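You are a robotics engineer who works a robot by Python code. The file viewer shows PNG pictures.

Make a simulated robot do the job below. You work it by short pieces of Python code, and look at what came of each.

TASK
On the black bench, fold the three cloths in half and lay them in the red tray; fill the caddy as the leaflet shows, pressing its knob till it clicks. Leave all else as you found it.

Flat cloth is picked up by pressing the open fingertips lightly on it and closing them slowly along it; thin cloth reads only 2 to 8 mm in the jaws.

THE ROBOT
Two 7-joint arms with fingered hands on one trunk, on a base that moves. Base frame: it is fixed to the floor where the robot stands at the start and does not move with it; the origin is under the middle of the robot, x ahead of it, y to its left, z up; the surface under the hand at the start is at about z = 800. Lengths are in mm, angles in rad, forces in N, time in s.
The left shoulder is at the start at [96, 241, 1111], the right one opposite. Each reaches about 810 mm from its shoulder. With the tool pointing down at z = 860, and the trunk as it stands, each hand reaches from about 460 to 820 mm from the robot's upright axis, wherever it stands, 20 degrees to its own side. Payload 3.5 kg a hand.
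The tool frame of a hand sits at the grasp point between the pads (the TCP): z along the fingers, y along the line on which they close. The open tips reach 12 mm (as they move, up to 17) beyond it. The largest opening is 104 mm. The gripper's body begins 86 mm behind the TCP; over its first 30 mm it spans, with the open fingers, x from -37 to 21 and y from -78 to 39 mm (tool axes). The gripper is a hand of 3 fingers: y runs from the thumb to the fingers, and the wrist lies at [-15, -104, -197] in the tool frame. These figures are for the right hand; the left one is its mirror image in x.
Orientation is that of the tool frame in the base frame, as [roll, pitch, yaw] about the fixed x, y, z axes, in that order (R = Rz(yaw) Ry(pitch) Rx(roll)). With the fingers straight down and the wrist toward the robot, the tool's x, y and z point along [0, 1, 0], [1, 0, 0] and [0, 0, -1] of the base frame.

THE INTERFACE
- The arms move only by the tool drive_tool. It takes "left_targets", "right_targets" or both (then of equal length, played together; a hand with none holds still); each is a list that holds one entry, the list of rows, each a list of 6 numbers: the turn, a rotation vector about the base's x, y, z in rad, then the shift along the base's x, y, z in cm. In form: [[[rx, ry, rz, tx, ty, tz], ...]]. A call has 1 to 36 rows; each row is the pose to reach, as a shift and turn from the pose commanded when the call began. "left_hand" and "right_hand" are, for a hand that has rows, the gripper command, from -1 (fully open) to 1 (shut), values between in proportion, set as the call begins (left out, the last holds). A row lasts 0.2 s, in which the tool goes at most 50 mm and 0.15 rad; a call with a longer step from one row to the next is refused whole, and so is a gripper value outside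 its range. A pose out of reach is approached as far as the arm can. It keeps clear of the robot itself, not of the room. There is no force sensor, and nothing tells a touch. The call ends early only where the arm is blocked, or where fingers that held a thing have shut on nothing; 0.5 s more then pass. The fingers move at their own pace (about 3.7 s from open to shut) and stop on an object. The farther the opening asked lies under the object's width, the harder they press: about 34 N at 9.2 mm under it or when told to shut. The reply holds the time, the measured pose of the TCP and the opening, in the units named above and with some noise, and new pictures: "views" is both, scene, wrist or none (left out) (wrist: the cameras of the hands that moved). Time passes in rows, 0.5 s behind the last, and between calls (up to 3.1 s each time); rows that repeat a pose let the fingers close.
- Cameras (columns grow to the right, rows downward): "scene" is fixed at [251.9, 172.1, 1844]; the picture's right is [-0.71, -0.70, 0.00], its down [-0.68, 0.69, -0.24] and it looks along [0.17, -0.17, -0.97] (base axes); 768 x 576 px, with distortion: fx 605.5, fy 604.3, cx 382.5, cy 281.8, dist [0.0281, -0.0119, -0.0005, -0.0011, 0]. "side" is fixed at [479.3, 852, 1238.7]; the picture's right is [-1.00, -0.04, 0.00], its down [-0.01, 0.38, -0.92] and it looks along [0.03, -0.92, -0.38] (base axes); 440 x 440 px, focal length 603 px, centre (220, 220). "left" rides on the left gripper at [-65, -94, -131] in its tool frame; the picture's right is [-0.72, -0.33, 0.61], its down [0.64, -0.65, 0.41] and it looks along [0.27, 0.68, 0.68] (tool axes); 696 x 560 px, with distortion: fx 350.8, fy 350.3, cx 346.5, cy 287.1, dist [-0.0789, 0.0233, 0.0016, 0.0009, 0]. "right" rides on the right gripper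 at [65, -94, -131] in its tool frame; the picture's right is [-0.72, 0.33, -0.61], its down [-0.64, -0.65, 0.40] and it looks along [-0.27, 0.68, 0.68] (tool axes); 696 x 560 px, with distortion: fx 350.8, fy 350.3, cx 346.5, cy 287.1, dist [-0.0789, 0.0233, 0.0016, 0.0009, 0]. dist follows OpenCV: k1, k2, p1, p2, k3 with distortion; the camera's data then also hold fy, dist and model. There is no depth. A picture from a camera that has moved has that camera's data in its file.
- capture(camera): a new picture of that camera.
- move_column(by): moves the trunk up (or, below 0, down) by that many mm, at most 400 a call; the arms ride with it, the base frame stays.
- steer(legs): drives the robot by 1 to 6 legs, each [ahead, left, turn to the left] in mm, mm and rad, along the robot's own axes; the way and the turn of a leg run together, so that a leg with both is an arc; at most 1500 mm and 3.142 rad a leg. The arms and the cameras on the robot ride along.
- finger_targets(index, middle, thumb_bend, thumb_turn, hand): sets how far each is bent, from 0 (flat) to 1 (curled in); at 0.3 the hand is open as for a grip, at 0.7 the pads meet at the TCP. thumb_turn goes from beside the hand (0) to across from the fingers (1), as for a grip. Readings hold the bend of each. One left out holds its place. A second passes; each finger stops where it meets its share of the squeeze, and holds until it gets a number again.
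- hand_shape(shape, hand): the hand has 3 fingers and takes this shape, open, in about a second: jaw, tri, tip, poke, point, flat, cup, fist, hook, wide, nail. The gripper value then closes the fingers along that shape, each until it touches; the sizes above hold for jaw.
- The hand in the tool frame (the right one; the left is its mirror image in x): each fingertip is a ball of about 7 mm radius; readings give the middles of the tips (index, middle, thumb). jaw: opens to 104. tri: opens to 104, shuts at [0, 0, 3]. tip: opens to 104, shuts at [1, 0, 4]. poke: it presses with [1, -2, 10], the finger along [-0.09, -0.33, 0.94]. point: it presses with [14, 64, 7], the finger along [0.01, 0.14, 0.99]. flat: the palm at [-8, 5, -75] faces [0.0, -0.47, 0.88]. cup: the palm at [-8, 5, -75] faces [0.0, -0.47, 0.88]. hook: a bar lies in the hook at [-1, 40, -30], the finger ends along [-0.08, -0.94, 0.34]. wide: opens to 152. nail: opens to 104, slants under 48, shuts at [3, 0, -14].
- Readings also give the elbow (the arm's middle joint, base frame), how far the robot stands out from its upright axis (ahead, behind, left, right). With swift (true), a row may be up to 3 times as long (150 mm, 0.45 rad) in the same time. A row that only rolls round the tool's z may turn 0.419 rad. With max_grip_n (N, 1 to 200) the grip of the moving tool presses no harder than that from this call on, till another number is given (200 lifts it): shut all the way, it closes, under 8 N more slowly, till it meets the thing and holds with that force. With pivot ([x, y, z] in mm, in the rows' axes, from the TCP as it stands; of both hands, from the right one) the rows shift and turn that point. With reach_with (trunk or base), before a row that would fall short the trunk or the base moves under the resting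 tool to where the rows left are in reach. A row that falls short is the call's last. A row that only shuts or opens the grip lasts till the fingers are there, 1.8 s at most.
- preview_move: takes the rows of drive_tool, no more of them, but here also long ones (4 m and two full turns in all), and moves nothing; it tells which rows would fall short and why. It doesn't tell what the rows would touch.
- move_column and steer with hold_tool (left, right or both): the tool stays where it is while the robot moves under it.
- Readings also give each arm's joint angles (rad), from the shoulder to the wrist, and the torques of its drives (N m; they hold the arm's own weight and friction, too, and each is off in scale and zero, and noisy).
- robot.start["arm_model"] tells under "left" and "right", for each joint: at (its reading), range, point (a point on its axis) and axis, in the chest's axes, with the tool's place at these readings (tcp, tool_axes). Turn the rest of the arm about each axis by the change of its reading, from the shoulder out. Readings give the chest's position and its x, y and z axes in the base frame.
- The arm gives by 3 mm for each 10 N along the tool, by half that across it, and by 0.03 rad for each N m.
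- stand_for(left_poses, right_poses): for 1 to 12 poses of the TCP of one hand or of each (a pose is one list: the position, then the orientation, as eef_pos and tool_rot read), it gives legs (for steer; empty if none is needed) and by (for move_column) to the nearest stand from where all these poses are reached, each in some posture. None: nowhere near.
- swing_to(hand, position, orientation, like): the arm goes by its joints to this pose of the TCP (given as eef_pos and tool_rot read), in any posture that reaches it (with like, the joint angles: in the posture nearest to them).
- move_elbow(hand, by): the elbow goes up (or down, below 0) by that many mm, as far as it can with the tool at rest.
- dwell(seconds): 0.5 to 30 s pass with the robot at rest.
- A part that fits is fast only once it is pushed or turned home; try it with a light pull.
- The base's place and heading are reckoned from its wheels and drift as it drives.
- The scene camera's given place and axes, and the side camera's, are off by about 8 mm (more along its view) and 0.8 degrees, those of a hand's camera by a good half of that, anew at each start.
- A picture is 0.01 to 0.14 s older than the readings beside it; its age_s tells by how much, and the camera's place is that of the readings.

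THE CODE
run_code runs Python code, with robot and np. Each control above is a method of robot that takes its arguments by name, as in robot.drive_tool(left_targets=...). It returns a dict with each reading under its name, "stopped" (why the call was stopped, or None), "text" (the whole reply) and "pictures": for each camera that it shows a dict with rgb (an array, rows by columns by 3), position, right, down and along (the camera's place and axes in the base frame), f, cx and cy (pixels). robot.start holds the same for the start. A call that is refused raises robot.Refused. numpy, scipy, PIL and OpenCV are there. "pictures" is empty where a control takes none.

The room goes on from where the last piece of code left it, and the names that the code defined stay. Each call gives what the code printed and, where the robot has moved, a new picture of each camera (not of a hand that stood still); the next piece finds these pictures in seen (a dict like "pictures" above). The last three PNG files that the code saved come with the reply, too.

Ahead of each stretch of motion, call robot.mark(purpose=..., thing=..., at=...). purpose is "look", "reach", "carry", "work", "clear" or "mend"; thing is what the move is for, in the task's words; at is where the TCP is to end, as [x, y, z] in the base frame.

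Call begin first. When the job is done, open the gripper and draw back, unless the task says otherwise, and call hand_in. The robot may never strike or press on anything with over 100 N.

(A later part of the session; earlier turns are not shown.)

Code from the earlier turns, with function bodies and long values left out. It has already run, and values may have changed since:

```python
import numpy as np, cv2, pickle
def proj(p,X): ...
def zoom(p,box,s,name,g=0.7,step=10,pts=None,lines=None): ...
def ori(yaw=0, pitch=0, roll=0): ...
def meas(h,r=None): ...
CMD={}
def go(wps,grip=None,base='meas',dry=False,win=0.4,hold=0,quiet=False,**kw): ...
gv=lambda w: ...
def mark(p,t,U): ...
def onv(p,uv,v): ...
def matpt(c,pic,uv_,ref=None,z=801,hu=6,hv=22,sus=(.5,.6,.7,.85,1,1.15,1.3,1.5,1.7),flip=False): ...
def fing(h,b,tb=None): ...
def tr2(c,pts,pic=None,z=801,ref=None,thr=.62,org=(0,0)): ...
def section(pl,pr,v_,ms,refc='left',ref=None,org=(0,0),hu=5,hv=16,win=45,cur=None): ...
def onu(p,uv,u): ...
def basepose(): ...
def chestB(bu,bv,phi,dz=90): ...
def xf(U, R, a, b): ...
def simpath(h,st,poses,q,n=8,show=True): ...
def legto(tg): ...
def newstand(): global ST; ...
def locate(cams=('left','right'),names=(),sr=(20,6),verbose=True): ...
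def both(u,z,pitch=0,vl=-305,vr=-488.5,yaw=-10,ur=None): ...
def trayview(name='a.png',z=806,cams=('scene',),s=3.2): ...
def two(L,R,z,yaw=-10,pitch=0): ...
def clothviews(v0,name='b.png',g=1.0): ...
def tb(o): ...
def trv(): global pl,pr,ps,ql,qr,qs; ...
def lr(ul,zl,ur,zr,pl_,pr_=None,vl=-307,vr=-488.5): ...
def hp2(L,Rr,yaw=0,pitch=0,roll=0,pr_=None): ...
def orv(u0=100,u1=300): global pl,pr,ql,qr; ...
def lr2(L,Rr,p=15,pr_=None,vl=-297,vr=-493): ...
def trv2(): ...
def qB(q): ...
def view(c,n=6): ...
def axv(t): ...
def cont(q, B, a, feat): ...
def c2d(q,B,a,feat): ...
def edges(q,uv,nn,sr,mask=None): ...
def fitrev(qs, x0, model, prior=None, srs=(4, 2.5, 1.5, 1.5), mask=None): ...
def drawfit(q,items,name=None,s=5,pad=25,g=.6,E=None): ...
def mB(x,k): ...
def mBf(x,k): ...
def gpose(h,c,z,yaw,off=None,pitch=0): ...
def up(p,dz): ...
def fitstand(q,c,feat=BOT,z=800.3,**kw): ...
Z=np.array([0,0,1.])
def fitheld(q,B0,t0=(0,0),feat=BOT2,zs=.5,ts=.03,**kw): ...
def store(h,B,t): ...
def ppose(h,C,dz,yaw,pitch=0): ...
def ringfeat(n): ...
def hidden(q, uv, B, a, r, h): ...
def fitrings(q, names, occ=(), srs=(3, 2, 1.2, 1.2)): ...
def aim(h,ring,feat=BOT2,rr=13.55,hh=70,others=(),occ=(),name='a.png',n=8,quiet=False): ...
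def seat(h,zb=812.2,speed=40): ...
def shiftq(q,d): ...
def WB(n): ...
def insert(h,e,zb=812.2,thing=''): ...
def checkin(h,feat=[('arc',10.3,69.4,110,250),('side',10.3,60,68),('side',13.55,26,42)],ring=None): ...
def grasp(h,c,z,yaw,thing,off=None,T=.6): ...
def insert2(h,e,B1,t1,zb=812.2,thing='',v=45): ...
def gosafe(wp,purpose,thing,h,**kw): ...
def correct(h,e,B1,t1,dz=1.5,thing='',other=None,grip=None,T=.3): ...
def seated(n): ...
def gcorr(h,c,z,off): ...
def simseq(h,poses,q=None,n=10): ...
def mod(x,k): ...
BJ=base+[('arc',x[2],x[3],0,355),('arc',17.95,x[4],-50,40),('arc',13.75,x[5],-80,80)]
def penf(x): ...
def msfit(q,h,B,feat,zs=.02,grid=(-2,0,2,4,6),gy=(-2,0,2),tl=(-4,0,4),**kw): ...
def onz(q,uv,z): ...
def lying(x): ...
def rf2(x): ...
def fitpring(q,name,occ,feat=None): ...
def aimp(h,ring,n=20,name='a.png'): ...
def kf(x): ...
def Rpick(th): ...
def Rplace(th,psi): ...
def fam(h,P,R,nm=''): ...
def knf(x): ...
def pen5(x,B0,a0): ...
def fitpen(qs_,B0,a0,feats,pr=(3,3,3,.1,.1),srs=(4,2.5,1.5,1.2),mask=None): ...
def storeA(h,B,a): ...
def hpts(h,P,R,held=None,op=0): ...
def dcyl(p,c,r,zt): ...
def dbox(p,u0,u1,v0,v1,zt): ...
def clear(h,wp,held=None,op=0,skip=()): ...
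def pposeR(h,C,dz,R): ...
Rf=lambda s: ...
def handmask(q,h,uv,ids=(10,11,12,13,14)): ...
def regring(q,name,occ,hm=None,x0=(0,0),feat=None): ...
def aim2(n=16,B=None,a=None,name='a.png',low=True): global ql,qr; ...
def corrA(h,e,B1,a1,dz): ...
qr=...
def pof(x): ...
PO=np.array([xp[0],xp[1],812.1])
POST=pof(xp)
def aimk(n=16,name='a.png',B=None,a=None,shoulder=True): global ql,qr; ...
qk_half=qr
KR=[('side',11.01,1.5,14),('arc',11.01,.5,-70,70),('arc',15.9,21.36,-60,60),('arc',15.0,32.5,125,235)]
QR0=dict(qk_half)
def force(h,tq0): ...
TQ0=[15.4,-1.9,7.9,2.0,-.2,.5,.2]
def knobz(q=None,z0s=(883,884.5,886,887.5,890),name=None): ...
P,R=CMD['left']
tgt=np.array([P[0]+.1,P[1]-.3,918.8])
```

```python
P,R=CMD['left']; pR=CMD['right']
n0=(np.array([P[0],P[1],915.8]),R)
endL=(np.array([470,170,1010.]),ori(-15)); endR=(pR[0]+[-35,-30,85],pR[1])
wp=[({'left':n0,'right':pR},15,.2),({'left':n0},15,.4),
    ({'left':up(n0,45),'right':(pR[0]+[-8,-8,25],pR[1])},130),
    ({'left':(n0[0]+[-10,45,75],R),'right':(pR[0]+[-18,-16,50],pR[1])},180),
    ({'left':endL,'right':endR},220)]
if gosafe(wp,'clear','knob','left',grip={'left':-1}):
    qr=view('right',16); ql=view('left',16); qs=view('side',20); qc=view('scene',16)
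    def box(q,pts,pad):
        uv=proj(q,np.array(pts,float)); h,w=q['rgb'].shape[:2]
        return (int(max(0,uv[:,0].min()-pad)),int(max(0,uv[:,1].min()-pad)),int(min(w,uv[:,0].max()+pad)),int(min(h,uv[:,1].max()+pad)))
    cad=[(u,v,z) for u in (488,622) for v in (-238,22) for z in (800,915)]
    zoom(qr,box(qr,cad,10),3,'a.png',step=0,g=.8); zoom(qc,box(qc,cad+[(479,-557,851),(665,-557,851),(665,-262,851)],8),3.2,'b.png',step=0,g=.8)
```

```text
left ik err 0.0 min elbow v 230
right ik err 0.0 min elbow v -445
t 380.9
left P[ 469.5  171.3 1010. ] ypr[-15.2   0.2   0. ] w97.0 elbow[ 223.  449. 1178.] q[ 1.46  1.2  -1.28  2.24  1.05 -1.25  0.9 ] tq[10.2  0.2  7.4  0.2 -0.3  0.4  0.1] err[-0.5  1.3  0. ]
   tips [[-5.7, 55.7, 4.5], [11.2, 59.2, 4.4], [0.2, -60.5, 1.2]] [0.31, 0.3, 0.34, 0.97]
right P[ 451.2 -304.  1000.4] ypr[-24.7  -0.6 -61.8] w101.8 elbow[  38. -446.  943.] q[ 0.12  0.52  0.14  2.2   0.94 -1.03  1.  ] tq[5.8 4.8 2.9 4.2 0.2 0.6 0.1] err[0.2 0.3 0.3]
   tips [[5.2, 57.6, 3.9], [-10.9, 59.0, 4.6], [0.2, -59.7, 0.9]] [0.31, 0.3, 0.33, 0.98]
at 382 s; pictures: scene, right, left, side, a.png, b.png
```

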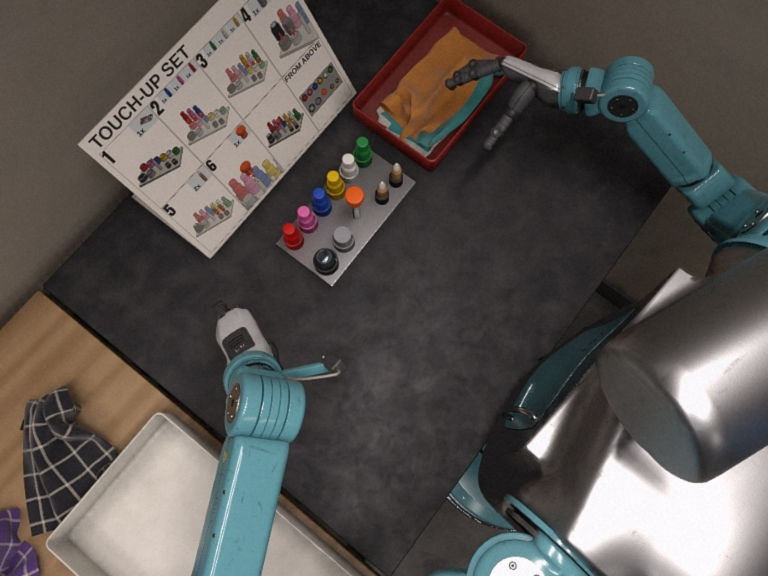

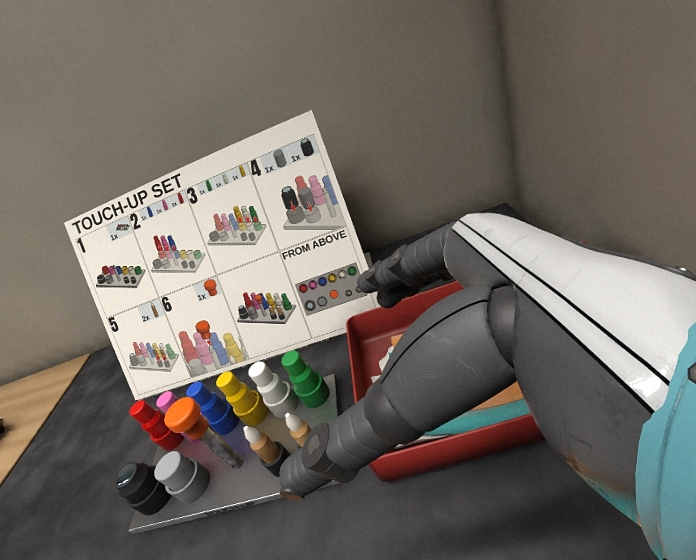

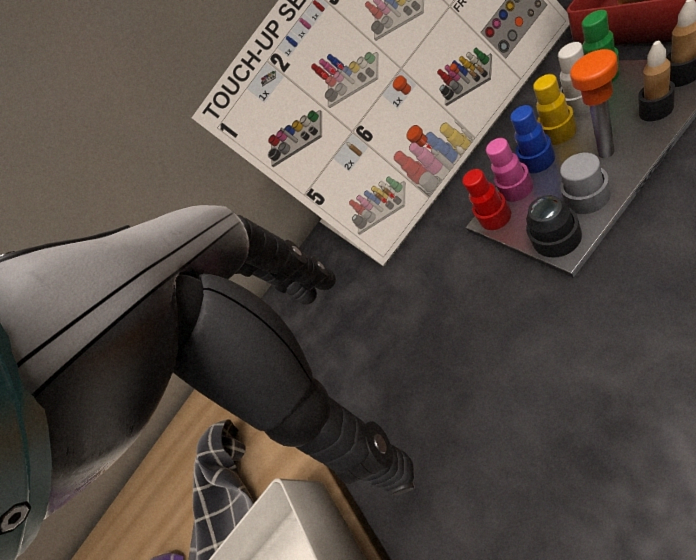

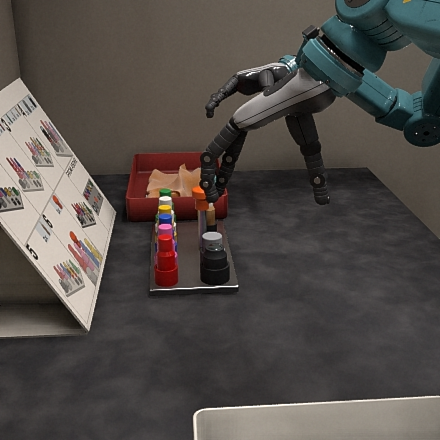

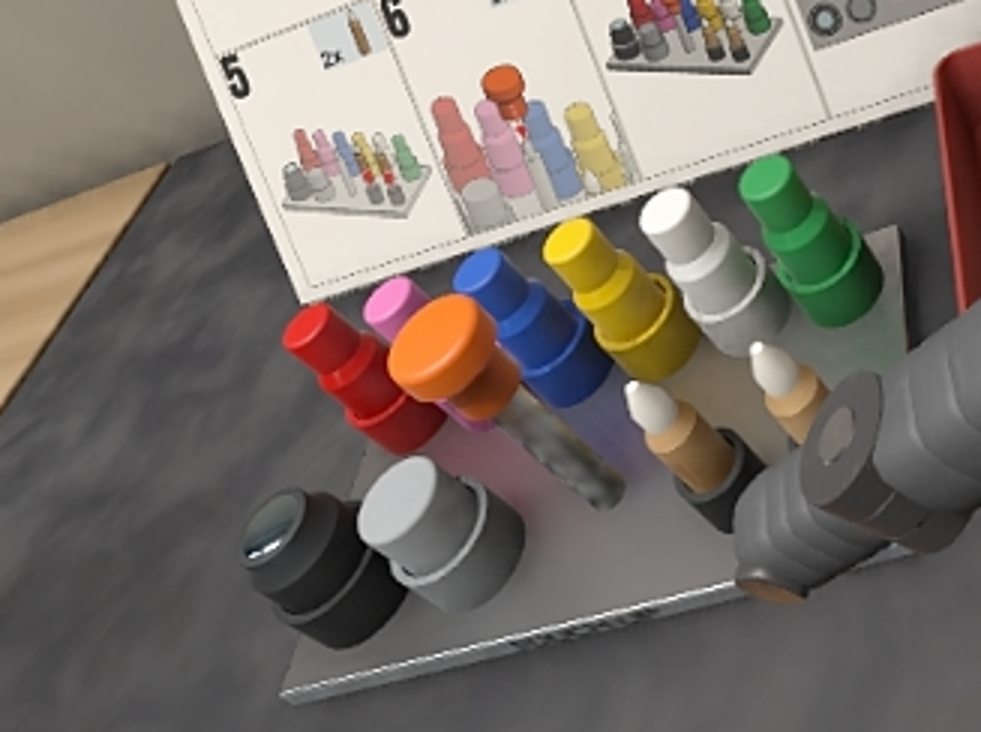

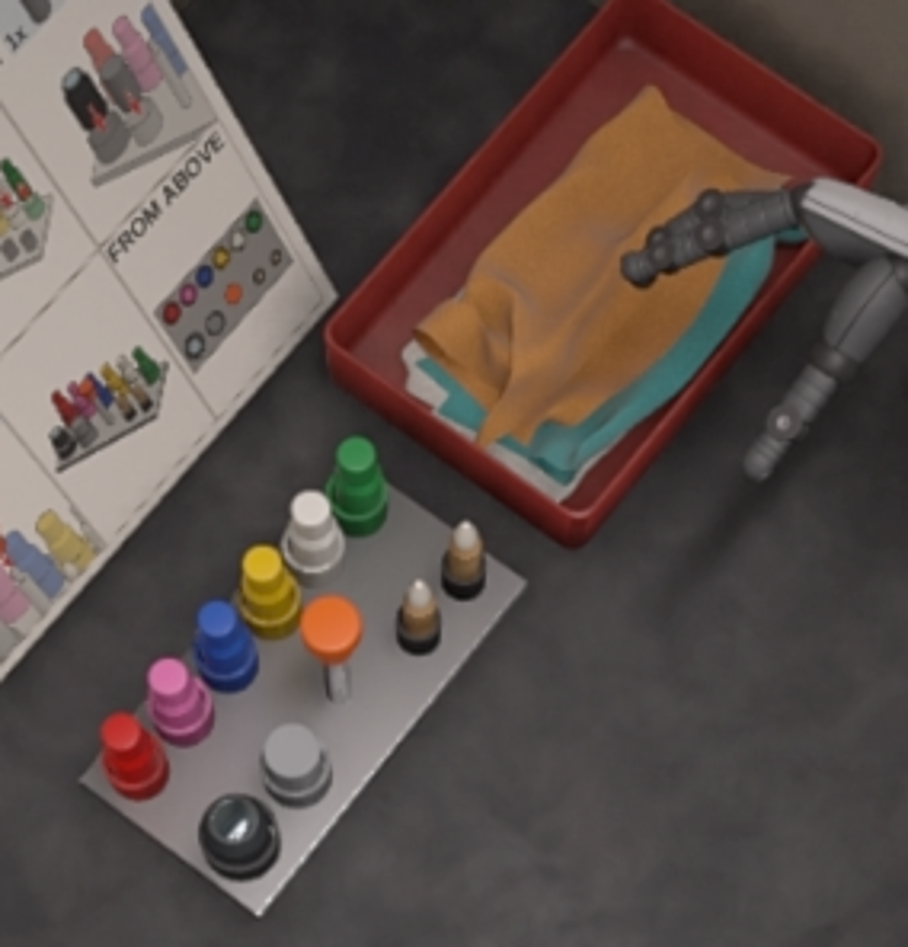

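```python
def reg(q,x0):
    x,info,E=fitrev([q],list(x0),lambda x,k:(PO+[x[0],x[1],0],Z,[('side',6.88,5,45),POST[4]]),srs=(3,2,1.2,1.2)); q2=dict(q); q2['position']=np.array(q['position'])-[x[0],x[1],0]; print('post shift',np.round(x,1),info['inl'],info['N']); return q2
qa=reg(qr,(0,0)); qb=reg(ql,(0,0))
CAP=[('arc',10.3,69.4,110,250),('side',10.3,58,68)]
for n,F,z in [('r_red',CAP,812.2),('r_pink',CAP,812.2),('r_blue',CAP,812.2),('r_yellow',CAP,812.2),('r_white',CAP,812.2),('r_green',CAP,812.2),('r_grey',[('arc',15.25,46.2,110,250),('side',15.25,28,44)],812.2),('r_black',BJ[2:],812.2),('post',KR,884.6)]:
    B0=WB(n)*[1,1,0]+[0,0,z]
    x,info,E=fitrev([qa,qb],np.zeros(3),lambda x,k:(B0+x,Z,F),prior=lambda y:y/3*.3,srs=(3,2,1.2,1.2)); print(n,'offset from seat',np.round(x,1),info['inl'],info['N'])
```

```text
post shift [0.  0.1] 50 63
post shift [-0.1  0. ] 61 63
r_red offset from seat [-0.7  0.   1.7] 53 64
r_pink offset from seat [-0.8  1.2  1.6] 62 64
r_blue offset from seat [-0.5 -0.3  1.6] 43 64
r_yellow offset from seat [-0.5  0.4  1.7] 56 64
r_white offset from seat [-1.2 -0.3  1.6] 60 64
r_green offset from seat [-1.2 -0.2  1.7] 53 64
r_grey offset from seat [-0.1  0.4  0.8] 83 102
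r_black offset from seat [-0.2  0.5  0.4] 186 222
post offset from seat [-0.2 -0.1  0.4] 152 176
at 382 s; pictures: none, as the robot has not moved
```

Request:
hand_in()

```text
Handed in.
```

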